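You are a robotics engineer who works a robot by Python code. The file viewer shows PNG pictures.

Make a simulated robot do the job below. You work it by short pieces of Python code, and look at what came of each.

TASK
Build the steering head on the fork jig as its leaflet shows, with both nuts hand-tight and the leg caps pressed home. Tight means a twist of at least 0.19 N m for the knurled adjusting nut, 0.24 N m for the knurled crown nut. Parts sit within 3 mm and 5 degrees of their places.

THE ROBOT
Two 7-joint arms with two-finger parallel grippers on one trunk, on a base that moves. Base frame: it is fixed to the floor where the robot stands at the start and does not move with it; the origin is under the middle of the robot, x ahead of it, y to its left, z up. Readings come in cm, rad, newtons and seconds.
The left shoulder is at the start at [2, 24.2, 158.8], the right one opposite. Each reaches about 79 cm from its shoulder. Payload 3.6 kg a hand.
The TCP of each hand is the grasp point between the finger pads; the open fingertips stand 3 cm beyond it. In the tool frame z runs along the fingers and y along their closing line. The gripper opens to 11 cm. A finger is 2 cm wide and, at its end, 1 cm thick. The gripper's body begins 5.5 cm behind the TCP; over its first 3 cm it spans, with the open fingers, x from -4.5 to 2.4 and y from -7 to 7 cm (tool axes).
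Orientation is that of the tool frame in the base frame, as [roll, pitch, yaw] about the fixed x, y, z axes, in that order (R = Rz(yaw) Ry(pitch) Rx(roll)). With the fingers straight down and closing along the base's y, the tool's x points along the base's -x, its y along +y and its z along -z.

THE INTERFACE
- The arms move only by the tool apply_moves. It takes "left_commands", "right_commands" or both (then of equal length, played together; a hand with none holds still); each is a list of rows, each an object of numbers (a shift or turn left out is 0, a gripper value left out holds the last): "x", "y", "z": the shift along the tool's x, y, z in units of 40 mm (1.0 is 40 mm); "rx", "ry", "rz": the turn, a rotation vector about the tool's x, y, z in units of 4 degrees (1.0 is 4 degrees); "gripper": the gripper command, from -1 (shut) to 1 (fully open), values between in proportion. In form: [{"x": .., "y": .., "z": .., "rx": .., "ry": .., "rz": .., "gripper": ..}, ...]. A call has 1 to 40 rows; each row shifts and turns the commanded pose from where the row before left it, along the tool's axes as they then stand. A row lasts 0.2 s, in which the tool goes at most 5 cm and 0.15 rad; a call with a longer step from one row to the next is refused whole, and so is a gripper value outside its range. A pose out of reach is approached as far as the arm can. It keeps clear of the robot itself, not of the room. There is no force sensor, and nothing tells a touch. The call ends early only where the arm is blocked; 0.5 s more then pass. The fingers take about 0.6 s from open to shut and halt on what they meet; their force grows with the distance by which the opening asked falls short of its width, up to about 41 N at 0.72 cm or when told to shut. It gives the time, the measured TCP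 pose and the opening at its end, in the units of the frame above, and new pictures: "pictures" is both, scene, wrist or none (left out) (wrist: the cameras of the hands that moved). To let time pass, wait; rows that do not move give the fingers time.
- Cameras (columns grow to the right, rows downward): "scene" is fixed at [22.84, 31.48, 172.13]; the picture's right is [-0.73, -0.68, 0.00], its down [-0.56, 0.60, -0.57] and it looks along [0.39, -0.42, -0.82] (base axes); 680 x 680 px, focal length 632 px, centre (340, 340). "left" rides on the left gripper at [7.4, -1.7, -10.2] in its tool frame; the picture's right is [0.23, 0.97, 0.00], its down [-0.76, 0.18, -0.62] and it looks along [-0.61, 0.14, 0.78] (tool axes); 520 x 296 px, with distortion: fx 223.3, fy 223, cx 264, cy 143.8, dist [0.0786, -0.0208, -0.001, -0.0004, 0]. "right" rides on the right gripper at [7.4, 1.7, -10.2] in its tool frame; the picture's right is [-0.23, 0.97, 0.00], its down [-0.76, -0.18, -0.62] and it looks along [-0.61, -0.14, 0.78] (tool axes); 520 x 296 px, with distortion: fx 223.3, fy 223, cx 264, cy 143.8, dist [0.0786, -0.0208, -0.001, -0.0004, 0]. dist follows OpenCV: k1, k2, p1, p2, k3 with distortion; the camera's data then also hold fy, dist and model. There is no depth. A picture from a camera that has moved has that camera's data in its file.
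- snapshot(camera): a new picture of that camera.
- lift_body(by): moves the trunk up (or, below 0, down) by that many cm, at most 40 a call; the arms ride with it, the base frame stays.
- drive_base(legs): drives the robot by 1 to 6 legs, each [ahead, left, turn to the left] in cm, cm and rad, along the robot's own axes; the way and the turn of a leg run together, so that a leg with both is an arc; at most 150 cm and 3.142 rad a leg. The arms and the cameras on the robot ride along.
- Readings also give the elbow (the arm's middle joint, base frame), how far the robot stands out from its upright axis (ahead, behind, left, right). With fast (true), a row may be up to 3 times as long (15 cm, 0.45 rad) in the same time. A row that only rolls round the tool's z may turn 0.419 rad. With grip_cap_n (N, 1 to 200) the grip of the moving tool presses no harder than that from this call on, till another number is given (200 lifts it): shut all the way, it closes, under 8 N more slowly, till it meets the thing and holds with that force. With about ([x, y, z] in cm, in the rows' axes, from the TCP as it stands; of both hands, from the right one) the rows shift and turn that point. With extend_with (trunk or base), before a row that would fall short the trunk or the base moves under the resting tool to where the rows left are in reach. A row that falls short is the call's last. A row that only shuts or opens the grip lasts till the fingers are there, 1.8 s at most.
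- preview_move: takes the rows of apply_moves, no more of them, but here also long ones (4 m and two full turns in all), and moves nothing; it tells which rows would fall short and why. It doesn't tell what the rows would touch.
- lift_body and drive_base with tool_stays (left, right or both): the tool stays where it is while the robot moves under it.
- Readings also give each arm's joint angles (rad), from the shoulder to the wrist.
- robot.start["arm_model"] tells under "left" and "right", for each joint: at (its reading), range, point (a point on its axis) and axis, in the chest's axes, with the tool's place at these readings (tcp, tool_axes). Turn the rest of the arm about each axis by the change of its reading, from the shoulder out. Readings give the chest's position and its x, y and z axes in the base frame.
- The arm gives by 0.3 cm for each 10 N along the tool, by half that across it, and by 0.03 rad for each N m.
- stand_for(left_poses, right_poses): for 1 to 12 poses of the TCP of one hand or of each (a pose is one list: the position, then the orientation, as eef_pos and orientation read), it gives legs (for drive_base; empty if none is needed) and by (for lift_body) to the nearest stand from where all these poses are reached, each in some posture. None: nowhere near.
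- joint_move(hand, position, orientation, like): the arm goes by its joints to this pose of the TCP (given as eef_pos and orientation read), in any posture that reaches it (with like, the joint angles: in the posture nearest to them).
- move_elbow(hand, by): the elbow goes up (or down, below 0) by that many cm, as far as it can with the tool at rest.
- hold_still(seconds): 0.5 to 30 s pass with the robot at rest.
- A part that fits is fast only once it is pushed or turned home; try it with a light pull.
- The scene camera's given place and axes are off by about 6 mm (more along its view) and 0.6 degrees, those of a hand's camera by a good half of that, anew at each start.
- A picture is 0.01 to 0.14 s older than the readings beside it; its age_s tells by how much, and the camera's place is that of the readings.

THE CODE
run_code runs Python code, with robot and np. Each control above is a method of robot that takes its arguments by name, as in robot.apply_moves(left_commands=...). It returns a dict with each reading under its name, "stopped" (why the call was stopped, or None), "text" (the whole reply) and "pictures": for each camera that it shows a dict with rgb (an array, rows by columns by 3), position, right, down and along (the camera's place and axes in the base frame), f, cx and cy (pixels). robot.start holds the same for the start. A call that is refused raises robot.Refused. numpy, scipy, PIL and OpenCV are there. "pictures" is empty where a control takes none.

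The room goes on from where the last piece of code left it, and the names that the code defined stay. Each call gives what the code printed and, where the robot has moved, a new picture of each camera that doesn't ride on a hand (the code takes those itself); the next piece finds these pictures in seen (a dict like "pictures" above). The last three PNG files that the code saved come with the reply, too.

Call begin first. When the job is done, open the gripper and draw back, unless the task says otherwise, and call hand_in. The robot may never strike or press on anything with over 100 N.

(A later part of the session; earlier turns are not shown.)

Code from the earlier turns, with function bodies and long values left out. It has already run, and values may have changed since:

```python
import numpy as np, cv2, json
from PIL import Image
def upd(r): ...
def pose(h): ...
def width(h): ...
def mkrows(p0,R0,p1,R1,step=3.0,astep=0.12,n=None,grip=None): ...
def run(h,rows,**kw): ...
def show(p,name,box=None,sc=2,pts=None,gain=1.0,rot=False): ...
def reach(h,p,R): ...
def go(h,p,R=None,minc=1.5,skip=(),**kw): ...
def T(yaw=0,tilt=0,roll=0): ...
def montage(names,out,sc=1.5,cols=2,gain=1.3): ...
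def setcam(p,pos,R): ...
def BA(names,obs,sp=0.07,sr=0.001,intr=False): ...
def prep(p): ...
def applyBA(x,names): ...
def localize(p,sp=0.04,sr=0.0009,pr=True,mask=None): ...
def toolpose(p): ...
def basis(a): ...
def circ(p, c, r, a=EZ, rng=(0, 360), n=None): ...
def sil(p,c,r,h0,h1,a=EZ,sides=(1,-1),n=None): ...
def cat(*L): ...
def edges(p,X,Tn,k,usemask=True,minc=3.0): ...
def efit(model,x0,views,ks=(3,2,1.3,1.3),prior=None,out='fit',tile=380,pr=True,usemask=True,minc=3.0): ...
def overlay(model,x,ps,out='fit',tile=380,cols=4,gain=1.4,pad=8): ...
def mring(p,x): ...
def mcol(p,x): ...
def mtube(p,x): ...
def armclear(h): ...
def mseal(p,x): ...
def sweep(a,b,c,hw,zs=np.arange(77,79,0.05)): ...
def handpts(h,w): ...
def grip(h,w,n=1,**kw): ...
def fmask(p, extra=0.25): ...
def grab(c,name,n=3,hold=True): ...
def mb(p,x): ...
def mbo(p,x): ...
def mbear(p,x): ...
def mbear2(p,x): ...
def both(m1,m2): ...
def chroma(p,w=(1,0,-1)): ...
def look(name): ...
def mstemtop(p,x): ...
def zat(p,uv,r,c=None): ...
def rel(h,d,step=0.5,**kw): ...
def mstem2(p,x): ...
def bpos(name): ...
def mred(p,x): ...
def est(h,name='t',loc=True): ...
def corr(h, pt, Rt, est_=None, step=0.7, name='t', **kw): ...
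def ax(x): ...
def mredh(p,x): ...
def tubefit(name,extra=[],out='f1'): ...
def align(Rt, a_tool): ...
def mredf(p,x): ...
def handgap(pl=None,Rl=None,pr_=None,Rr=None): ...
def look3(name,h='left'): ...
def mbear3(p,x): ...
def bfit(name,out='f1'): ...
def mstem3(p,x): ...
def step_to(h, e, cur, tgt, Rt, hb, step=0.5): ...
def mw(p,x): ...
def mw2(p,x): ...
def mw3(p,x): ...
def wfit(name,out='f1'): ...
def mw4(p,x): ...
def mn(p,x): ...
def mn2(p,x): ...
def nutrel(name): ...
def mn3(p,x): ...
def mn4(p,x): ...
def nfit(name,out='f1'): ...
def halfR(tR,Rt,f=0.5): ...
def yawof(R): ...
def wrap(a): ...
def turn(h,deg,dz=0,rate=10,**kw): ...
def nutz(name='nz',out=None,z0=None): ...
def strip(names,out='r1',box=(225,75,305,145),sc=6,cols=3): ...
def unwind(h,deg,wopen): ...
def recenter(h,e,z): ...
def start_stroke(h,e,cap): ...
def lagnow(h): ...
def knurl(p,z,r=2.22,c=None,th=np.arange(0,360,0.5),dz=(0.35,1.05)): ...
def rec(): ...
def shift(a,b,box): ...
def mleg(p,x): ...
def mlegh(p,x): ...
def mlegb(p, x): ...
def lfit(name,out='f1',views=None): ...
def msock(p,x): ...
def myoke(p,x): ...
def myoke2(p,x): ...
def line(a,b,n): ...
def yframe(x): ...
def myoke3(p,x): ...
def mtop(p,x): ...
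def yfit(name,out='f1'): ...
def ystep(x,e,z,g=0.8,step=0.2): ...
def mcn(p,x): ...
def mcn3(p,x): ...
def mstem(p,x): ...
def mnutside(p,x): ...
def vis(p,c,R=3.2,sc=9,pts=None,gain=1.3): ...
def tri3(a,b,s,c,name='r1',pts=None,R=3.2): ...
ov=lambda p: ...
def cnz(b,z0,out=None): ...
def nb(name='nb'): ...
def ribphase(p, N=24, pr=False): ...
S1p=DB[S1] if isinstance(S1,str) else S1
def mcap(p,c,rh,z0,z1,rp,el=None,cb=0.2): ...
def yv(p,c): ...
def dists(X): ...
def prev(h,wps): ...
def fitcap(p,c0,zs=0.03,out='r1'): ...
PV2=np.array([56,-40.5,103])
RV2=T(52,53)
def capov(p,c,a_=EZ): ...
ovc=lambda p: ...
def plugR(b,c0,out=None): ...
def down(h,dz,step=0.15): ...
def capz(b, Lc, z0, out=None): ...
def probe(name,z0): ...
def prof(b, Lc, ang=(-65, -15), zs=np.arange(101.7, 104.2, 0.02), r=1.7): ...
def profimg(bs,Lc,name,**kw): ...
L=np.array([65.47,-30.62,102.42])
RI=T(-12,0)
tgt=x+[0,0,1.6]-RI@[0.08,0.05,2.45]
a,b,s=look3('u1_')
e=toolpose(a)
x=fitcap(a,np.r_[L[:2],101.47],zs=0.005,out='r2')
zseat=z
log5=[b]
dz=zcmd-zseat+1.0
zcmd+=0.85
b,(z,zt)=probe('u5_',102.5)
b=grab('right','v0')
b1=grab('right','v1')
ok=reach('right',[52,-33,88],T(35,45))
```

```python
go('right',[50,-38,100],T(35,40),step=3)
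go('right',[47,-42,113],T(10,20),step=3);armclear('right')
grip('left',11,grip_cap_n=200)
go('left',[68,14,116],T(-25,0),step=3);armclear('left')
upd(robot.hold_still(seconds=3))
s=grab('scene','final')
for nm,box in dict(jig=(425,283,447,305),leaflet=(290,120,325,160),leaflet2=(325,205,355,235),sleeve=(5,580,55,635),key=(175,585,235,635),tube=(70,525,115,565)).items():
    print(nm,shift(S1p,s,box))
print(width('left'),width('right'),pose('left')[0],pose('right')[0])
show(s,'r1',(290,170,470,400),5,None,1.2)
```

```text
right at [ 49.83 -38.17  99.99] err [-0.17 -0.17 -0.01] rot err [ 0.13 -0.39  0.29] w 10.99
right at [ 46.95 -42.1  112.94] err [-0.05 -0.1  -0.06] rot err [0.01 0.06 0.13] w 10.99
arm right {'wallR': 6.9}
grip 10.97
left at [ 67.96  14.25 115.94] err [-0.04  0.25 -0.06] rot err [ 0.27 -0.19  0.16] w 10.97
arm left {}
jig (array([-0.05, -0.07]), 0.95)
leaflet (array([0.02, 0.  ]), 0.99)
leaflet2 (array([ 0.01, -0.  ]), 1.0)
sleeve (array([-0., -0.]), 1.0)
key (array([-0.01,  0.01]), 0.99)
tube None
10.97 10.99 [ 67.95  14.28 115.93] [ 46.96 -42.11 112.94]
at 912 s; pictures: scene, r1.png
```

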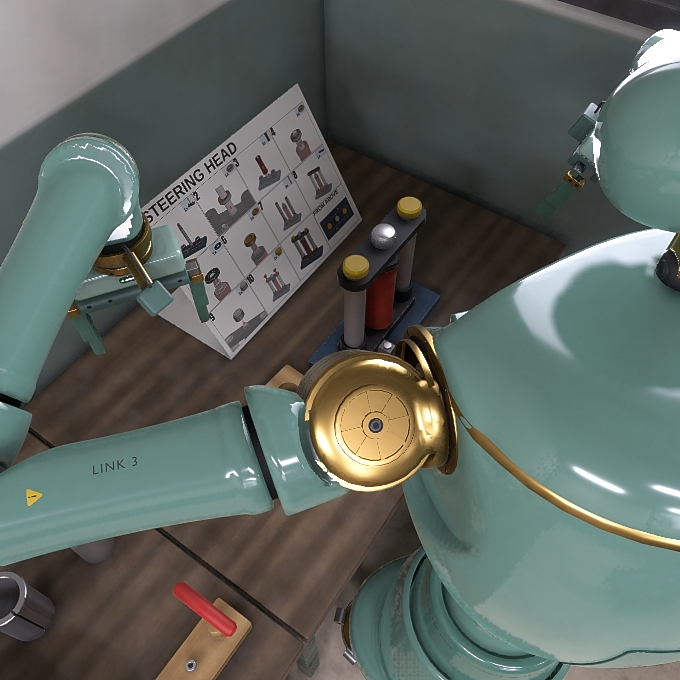

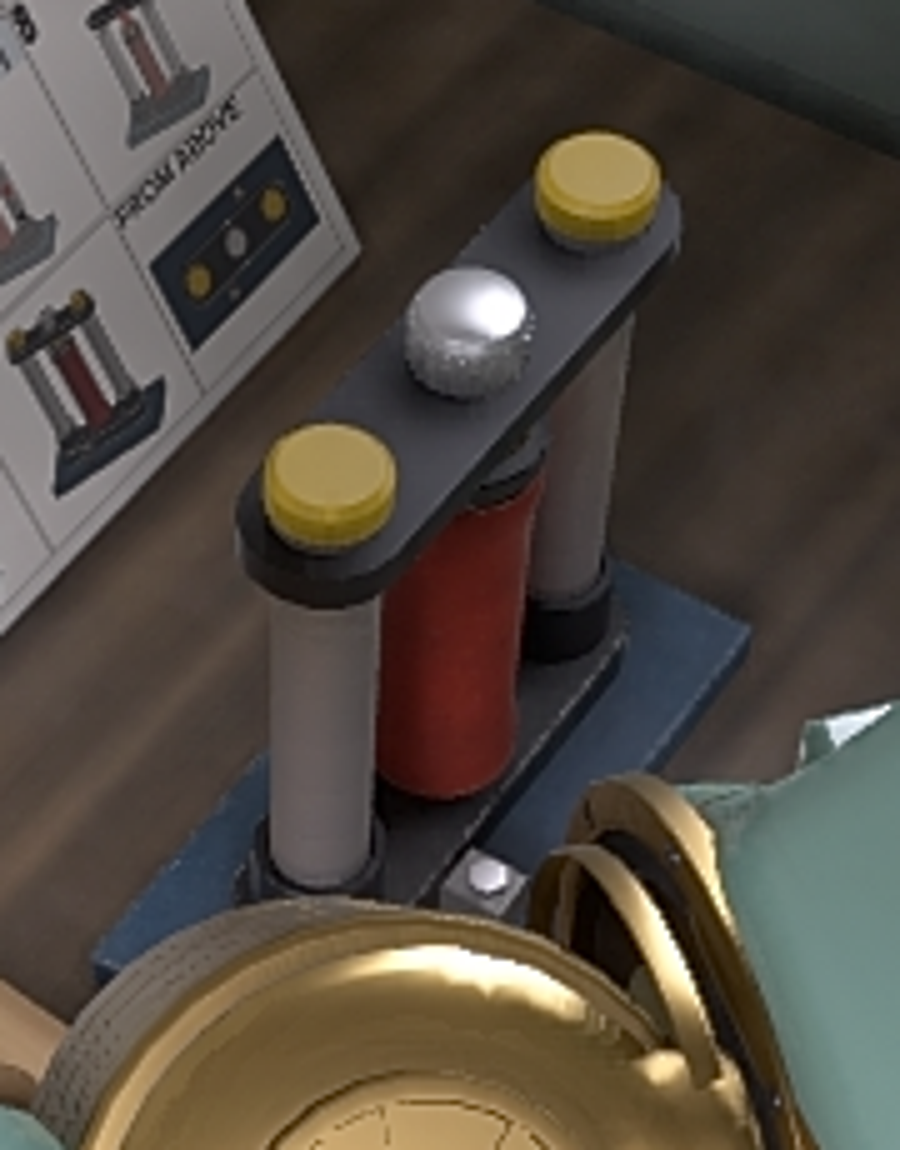

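Request:
hand_in()

```text
Handed in.
```

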